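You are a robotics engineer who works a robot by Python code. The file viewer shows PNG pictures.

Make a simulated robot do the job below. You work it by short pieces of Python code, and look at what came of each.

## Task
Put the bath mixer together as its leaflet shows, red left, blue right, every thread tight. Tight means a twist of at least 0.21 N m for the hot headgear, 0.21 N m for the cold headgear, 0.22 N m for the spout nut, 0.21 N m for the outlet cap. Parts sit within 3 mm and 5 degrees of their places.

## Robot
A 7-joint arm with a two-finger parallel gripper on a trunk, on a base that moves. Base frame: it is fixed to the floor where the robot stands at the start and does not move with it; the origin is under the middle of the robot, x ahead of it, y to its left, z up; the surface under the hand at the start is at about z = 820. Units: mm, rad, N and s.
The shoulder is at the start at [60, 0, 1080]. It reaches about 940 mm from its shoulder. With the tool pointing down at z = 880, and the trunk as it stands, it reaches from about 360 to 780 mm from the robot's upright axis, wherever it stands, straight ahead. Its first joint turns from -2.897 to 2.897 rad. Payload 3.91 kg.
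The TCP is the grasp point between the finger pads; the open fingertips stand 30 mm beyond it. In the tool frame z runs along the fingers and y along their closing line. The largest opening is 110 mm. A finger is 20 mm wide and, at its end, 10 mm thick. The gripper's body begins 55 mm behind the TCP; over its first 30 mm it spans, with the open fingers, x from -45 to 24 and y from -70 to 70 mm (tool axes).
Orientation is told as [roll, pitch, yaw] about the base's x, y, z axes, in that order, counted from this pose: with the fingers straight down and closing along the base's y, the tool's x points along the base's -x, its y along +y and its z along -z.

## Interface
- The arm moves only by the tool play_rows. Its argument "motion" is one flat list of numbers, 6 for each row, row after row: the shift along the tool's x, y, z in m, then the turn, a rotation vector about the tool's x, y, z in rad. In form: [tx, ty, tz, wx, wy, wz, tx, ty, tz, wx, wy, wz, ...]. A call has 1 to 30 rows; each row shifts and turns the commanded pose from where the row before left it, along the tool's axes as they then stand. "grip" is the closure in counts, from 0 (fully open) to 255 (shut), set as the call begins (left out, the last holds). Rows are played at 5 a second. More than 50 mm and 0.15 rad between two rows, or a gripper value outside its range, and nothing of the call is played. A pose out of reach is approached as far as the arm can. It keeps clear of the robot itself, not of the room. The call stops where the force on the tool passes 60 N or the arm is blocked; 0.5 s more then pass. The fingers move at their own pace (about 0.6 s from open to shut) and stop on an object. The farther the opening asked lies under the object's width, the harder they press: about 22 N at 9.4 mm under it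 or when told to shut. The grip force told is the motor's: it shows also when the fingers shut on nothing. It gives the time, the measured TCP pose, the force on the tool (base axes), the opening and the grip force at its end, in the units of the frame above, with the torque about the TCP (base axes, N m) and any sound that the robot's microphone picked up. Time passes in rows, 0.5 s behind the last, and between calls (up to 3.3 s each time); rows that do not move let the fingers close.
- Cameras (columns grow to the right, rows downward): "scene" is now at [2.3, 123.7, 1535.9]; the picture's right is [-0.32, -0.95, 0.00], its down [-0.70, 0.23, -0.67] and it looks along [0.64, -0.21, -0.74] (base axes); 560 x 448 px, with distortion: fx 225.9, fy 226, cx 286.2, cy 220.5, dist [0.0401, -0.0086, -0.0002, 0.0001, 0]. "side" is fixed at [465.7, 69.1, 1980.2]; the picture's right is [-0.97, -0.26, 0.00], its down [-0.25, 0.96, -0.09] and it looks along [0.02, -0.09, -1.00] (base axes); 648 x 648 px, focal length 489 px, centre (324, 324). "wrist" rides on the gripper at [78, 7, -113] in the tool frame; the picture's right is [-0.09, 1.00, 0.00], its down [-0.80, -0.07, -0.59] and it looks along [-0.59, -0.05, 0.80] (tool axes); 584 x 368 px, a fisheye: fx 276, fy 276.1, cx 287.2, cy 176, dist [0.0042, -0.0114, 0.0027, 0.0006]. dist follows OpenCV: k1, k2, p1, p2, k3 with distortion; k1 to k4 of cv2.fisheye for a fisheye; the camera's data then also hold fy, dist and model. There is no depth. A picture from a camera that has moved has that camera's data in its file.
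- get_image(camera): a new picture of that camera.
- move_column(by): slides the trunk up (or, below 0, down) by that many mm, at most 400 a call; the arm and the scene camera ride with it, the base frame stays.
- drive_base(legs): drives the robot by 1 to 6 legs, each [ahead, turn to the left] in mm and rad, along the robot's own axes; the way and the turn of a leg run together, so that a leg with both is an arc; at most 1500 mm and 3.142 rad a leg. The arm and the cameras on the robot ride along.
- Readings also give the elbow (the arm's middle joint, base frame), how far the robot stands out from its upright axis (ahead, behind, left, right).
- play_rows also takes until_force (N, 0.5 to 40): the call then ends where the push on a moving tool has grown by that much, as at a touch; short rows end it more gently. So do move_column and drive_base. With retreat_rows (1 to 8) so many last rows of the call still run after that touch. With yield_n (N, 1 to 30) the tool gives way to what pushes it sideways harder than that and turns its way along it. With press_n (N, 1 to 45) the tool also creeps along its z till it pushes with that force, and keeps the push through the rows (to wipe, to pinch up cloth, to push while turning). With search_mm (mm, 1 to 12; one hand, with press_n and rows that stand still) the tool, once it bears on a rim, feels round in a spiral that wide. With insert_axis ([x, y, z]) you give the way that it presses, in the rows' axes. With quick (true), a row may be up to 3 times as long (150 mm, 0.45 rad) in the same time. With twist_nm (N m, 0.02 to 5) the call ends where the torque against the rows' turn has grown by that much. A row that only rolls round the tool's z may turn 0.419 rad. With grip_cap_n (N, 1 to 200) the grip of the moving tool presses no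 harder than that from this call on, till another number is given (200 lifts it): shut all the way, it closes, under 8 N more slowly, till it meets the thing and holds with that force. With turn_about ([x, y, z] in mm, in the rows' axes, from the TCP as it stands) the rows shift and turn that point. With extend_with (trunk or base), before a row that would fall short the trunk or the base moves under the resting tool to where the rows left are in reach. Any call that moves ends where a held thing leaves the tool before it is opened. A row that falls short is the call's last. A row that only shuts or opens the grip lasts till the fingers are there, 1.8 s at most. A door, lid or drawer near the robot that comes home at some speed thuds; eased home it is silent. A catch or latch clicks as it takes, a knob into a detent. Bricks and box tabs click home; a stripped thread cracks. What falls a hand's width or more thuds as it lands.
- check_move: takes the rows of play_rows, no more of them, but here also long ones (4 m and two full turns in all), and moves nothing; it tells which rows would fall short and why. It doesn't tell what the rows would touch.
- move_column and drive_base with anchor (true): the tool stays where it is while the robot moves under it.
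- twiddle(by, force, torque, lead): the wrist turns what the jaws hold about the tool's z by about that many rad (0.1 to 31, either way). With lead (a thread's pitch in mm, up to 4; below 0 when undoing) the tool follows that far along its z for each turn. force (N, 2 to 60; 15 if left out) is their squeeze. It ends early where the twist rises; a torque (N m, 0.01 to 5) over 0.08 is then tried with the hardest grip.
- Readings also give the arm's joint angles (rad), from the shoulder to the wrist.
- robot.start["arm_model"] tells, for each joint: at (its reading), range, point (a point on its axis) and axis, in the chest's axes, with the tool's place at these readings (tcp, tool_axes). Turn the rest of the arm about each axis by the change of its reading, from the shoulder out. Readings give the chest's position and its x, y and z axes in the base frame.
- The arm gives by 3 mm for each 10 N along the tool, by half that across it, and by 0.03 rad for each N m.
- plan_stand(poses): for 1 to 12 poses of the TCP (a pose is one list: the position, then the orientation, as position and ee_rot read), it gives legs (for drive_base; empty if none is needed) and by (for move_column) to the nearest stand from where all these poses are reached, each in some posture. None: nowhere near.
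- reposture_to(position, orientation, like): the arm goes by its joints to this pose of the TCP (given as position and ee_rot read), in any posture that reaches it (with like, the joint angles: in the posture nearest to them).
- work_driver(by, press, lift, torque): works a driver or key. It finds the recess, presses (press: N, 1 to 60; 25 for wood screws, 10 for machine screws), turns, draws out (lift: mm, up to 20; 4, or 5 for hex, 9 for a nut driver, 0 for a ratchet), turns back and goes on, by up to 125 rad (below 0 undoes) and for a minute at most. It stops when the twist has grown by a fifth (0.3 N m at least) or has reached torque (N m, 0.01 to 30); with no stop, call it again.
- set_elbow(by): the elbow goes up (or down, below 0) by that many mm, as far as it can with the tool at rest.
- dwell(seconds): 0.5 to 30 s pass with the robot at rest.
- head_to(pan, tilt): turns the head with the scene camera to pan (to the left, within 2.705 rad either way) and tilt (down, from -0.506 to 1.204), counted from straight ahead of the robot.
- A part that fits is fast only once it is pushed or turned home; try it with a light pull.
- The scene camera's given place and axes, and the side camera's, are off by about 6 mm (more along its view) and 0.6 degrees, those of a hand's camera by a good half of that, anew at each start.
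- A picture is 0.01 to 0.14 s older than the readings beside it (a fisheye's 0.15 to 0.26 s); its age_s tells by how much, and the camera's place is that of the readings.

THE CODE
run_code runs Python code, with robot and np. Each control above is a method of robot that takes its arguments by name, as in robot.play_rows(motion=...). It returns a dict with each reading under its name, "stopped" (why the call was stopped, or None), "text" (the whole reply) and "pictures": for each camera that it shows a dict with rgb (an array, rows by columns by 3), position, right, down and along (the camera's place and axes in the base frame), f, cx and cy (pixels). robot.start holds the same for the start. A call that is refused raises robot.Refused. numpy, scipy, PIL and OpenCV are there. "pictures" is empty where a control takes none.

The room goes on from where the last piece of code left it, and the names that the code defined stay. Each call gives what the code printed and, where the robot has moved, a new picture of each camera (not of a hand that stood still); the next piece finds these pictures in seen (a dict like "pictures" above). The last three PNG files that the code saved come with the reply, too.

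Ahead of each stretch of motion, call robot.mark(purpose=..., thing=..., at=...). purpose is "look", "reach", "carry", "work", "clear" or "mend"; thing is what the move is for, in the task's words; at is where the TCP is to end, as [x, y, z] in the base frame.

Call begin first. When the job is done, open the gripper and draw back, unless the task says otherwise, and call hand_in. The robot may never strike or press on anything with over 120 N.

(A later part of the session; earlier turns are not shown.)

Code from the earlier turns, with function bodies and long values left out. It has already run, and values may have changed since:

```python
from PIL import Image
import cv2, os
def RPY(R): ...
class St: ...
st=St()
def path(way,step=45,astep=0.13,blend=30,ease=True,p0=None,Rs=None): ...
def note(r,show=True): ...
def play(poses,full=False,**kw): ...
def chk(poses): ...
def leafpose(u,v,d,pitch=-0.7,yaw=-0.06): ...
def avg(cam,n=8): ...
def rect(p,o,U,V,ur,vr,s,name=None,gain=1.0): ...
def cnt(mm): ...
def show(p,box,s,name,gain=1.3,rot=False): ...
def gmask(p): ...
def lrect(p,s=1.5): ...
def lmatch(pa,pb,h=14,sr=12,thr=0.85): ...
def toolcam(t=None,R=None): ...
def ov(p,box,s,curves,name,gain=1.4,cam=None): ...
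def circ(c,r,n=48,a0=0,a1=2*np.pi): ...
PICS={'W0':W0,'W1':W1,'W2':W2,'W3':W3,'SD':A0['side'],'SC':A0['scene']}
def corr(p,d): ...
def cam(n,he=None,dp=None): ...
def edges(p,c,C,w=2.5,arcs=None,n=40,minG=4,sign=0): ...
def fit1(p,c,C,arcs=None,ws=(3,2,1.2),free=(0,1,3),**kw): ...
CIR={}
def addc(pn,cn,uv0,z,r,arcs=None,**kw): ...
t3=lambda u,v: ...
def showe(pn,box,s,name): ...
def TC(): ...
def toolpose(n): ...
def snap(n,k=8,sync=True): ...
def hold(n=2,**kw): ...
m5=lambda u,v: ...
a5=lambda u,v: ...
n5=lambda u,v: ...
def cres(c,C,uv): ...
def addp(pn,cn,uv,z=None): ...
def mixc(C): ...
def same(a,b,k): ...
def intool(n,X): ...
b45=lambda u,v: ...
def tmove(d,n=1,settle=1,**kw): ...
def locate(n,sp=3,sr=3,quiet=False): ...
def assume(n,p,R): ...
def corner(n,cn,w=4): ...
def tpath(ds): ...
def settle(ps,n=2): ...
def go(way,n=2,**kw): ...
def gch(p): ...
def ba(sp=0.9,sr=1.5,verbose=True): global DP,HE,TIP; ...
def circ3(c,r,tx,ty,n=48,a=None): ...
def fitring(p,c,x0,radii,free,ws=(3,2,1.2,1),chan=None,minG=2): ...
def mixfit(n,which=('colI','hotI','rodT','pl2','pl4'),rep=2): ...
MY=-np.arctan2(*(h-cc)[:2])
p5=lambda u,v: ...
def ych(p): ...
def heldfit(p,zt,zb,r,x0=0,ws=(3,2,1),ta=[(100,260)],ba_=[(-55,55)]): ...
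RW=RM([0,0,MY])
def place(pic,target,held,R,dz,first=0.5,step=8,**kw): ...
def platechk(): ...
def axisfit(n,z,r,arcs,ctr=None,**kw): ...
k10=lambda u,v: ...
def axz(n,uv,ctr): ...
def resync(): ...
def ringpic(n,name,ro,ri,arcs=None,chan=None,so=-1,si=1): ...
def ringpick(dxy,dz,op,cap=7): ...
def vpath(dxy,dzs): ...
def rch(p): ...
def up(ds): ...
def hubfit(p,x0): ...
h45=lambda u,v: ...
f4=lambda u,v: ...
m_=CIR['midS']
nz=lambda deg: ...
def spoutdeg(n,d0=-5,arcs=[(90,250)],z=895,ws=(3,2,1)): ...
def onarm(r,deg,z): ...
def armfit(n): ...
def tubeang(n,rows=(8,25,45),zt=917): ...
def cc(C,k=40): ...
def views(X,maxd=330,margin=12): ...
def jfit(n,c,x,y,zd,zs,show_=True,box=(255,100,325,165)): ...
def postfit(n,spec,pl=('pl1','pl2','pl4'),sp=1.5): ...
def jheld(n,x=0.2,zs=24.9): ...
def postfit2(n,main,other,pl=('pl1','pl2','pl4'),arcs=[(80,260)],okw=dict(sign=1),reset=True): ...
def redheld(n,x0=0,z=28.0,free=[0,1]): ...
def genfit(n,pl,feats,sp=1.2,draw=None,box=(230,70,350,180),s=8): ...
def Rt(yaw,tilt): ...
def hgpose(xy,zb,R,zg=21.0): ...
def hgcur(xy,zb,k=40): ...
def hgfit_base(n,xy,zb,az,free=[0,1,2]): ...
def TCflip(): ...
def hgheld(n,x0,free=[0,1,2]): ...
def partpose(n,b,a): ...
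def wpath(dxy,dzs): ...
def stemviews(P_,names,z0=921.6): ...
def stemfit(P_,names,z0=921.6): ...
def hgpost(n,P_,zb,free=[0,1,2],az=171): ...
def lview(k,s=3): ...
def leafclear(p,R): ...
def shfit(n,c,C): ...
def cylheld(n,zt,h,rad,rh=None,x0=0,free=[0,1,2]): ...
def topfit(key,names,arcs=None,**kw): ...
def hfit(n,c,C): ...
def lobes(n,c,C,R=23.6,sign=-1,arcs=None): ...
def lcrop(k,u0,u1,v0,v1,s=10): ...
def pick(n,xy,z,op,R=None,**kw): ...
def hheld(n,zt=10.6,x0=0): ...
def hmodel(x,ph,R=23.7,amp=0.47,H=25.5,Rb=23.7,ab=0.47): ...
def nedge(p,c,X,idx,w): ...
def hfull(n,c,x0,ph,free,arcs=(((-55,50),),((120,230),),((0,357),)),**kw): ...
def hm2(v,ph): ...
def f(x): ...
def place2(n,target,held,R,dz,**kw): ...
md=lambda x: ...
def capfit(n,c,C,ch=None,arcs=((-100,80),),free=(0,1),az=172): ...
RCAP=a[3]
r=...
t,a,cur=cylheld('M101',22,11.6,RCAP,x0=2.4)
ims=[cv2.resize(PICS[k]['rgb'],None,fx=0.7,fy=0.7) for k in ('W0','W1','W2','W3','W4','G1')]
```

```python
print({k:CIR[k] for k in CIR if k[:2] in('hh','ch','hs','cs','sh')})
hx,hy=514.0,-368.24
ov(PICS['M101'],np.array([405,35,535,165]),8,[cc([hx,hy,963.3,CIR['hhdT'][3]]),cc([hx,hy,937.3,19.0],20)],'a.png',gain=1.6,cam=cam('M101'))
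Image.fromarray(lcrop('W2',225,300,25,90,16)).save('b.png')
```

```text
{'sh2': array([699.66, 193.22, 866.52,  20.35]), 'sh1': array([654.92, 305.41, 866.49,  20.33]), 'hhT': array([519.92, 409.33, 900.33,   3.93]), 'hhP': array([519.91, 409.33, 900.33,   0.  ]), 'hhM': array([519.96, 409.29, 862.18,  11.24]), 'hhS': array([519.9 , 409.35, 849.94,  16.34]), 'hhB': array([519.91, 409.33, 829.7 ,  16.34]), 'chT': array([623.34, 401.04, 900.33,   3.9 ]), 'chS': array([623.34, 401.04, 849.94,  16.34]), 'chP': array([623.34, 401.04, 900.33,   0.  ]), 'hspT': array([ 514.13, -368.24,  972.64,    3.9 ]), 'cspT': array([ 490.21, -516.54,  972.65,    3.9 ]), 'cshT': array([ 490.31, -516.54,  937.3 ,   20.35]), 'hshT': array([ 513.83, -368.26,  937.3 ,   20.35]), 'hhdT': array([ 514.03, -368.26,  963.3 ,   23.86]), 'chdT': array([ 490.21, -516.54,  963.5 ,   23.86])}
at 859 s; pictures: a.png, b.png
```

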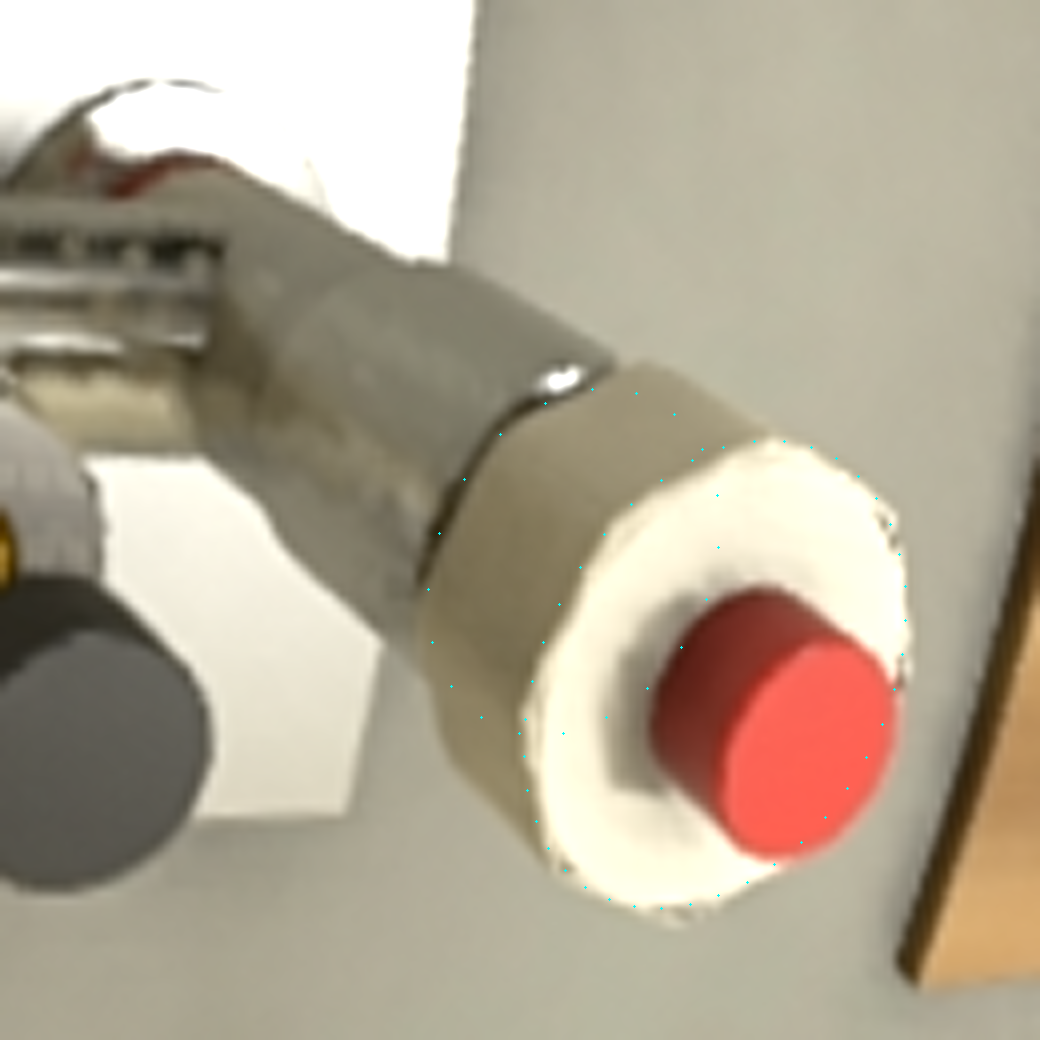

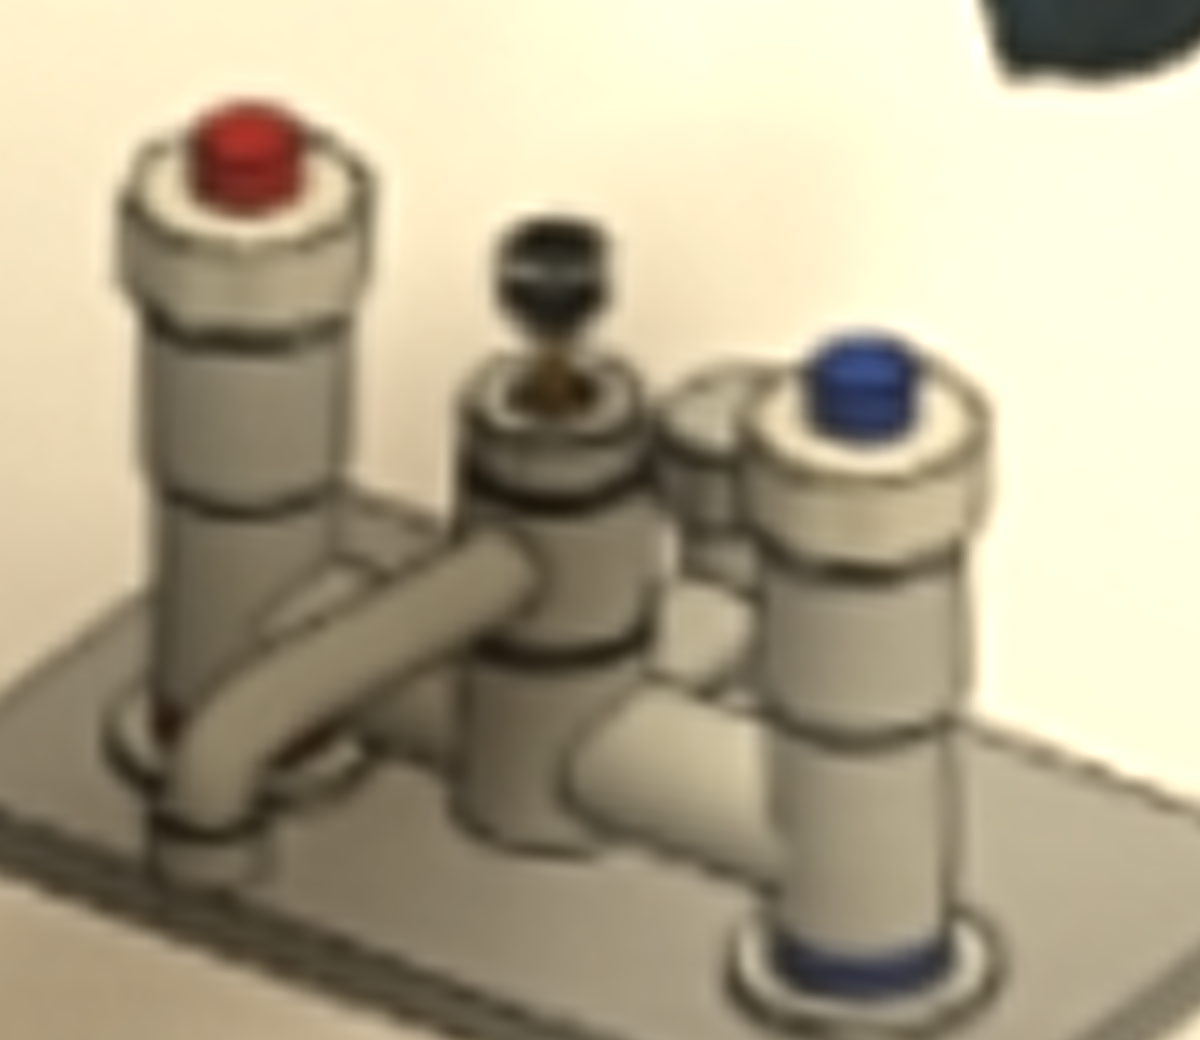

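```python
robot.mark(purpose='clear',thing='blue cap and the finished mixer',at=[510,-90,1080])
p0=st.p.copy(); R_=st.R.copy()
p1=p0+[0.6,0,8.3]
play([(p0+[0.3,0,5],R_),(p1,R_)])
play([(p1,R_),(p1,R_),(p1+[0,0,8],R_),(p1+[0,0,26],R_)],grip=cnt(36))
go([((493,-510,1065),RW),((510,-90,1080),RW)],n=3,step=42,blend=25,grip=cnt(70))
snap('M102',sync=False)
im=platechk(); PICS['SF']=im
show(im,[295,80,435,230],7,'a.png',gain=1.6)
sc_=avg('scene',8); PICS['SCF']=sc_
show(sc_,[335,185,450,265],10,'b.png',gain=1.5)
```

```text
t 859.5 pos [492.7, -517.0, 998.1] rot [0.0, -0.001, -0.156] F [-1.0, -1.9, 2.1] T [-0.11, 0.02, 0.03] open 20.6 ff 22.1 stop None | log 0
  >> ["joints allow a turn about the tool's z of: [4.363, -2.618]"]
t 861.0 pos [492.5, -515.9, 1024.1] rot [0.001, 0.001, -0.156] F [-0.5, -0.5, -0.4] T [-0.02, 0.0, -0.01] open 35.5 ff 0.1 stop None | log 0
  >> ["joints allow a turn about the tool's z of: [4.363, -2.443]"]
t 864.1 pos [512.7, -91.3, 1080.5] rot [0.001, 0.001, -0.156] F [0.3, 0.6, 0.1] T [-0.02, 0.02, 0.01] open 69.4 ff 0.1 stop None | log 0
  >> ['mean force: [0.02, 0.36, -0.37]', "joints allow a turn about the tool's z of: [3.142, -2.967]"]
M102 tool by camera [ 512.27  -91.85 1081.04] [   0.66   -0.25 -155.75] | commanded [ 510.  -90. 1080.] [   0.      0.   -155.66]
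plate [array([308.02, 194.15], dtype=float32), array([360.81, 217.01], dtype=float32)] was 308.11 193.88 / 360.14 216.59
at 864 s; pictures: scene, wrist, side, a.png, b.png
```

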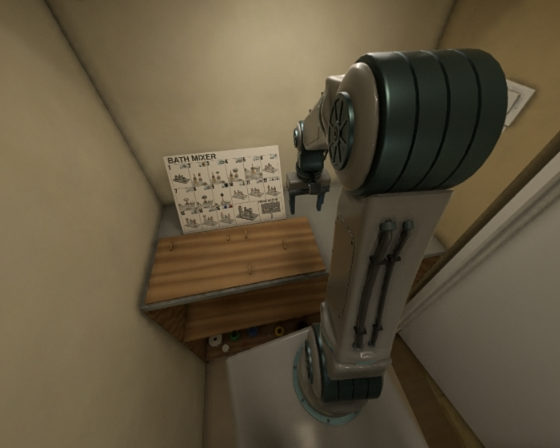

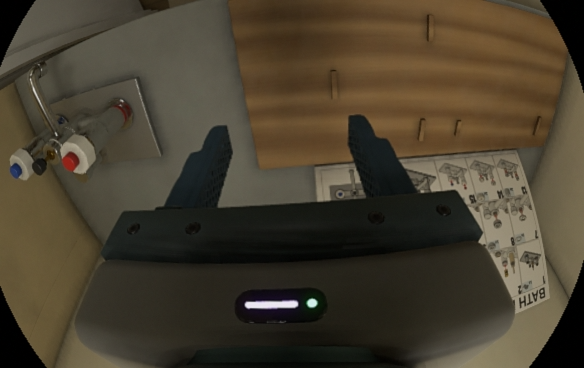

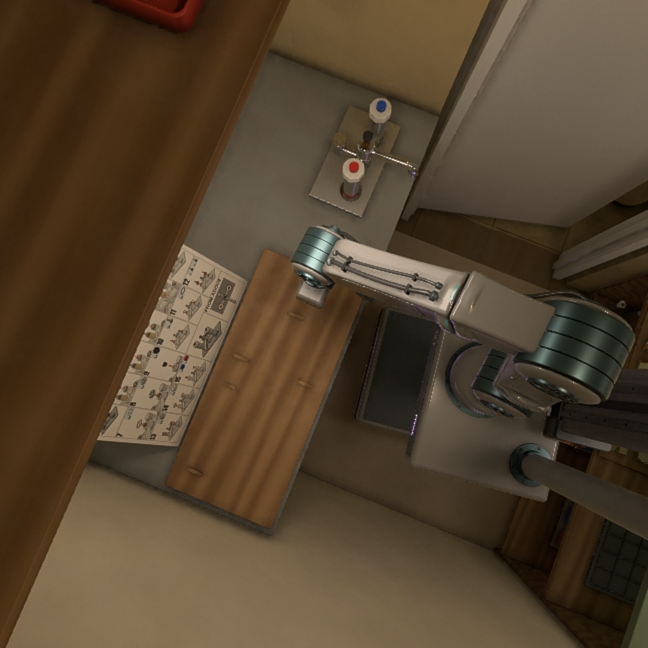

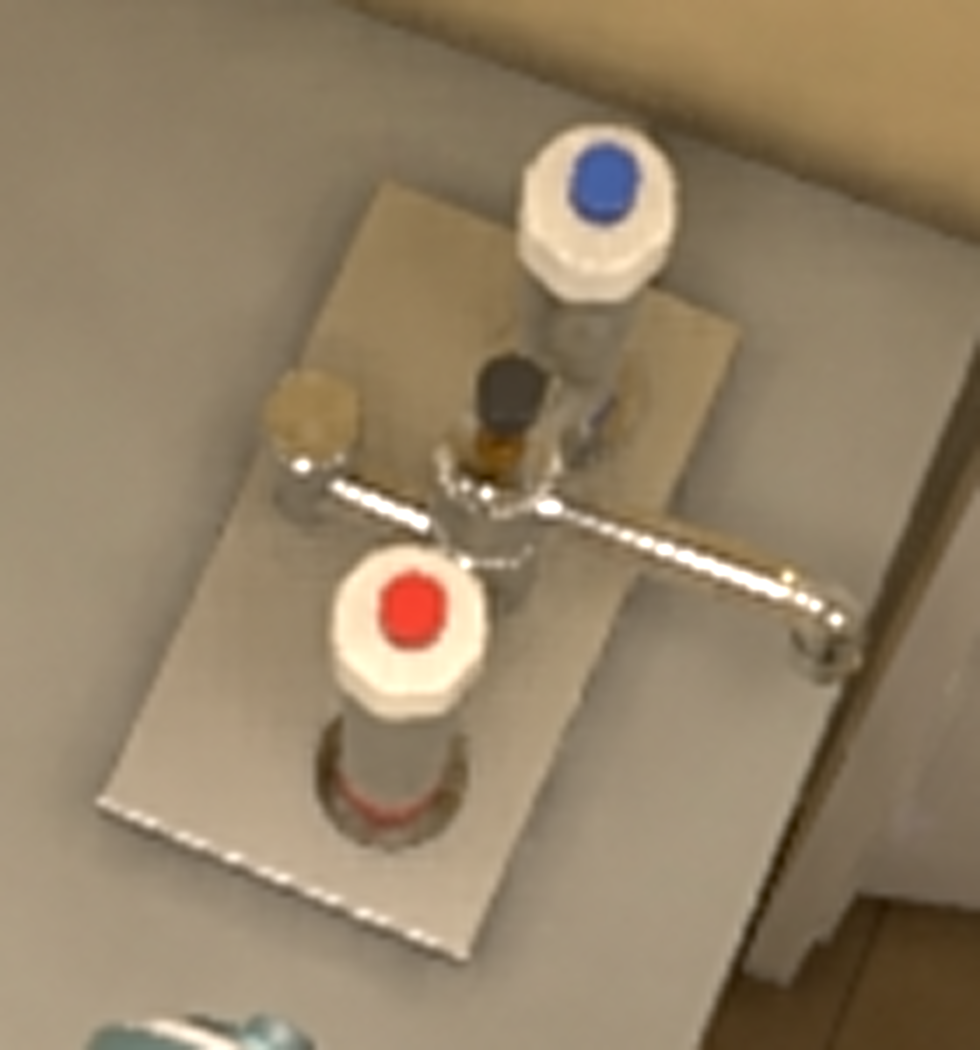

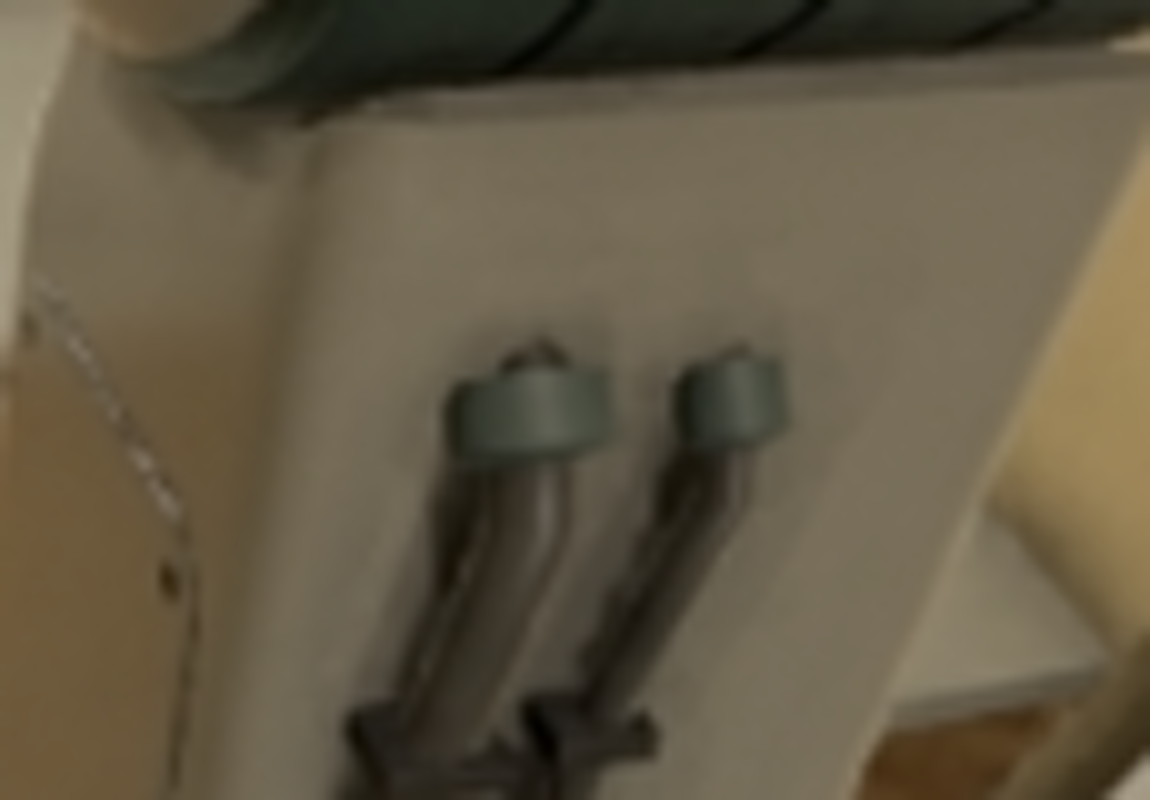

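```python
n='M101'
cur=[np.array([onarm(0,d,917)[0] if np.ndim(onarm(0,d,917))>1 else onarm(0,d,917) for d in (0,)])]
mx=np.array(m_[:2])
def line(deg,z,r0=22,r1=115,off=0):
    a=MY+np.pi+np.radians(deg); u=np.array([np.cos(a),np.sin(a)]); v=np.array([-u[1],u[0]])
    return np.array([np.r_[mx+u*r+v*off,z] for r in np.arange(r0,r1,4)])
print(mx, nz(0))
ov(PICS['M101'],np.array([340,0,440,120]),8,[line(d,917) for d in(-5,0,5)],'a.png',gain=1.3,cam=cam('M101'))
ov(PICS['M102'],np.array([0,50,170,200]),7,[cc(np.r_[nz(0)[:2],895,11.7]),cc(CIR['redT'],16),cc([490.2,-516.5,977,10.8],16),cc(CIR['knobT'],16),line(0,917)],'b.png',gain=1.6,cam=cam('M102'))
try:
    c=cam('SD')
except Exception as e: print(e); c=PICS['SF']
ov(PICS['SF'],np.array([325,90,430,200]),9,[cc(np.r_[nz(0)[:2],895,11.7],20),cc(CIR['redT'],16),cc([490.2,-516.5,977,10.8],16),cc(CIR['knobT'],16),line(0,917)],'c.png',gain=1.5,cam=c)
```

```text
[ 501.81 -442.42] [ 382.86 -423.75  909.  ]
at 864 s; pictures: a.png, b.png, c.png
```

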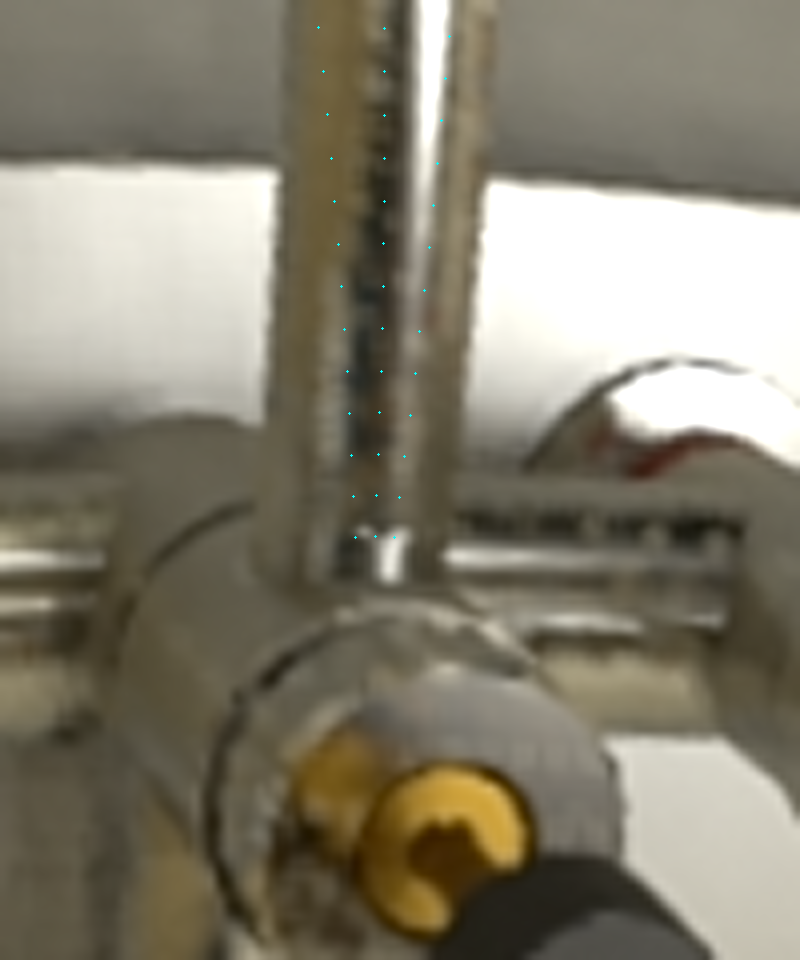

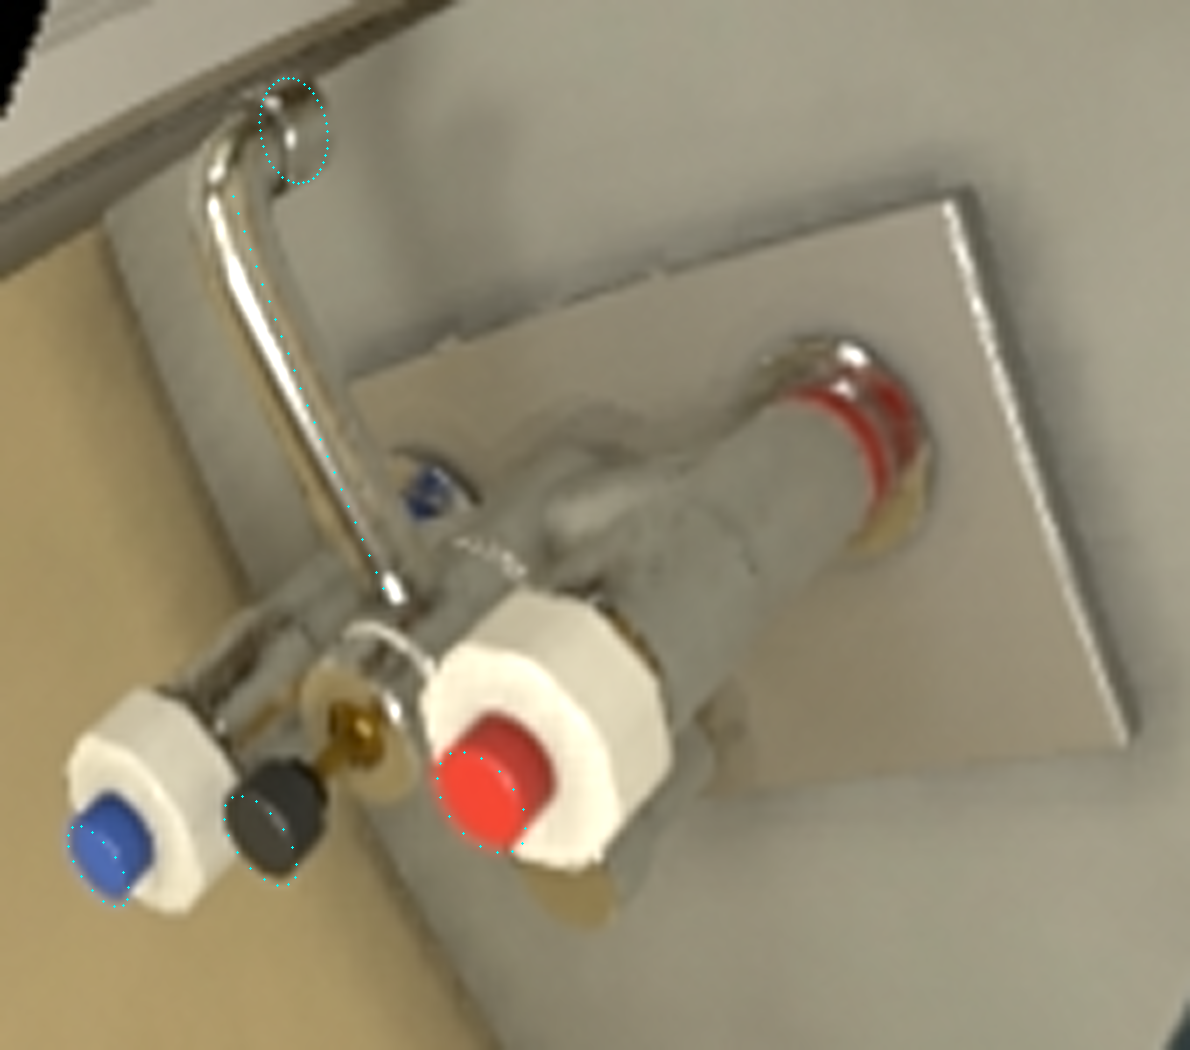

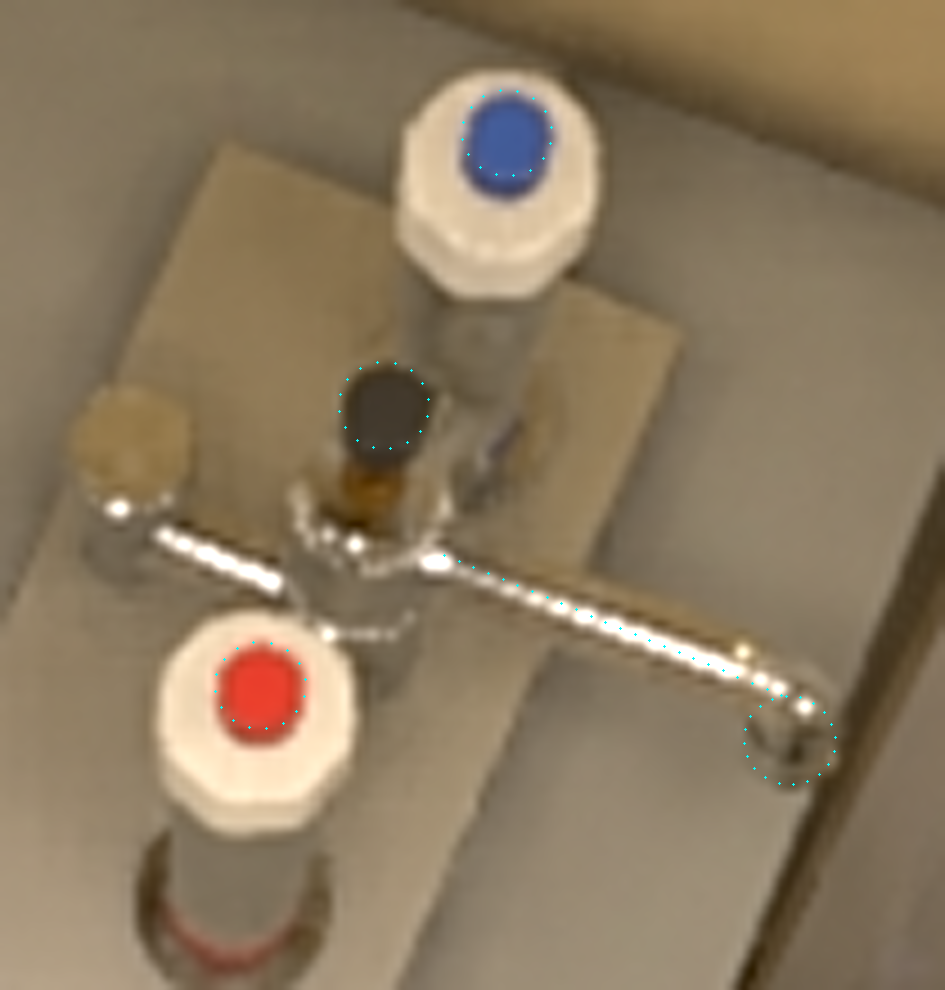

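Request:
hand_in()

```text
Handed in.
```

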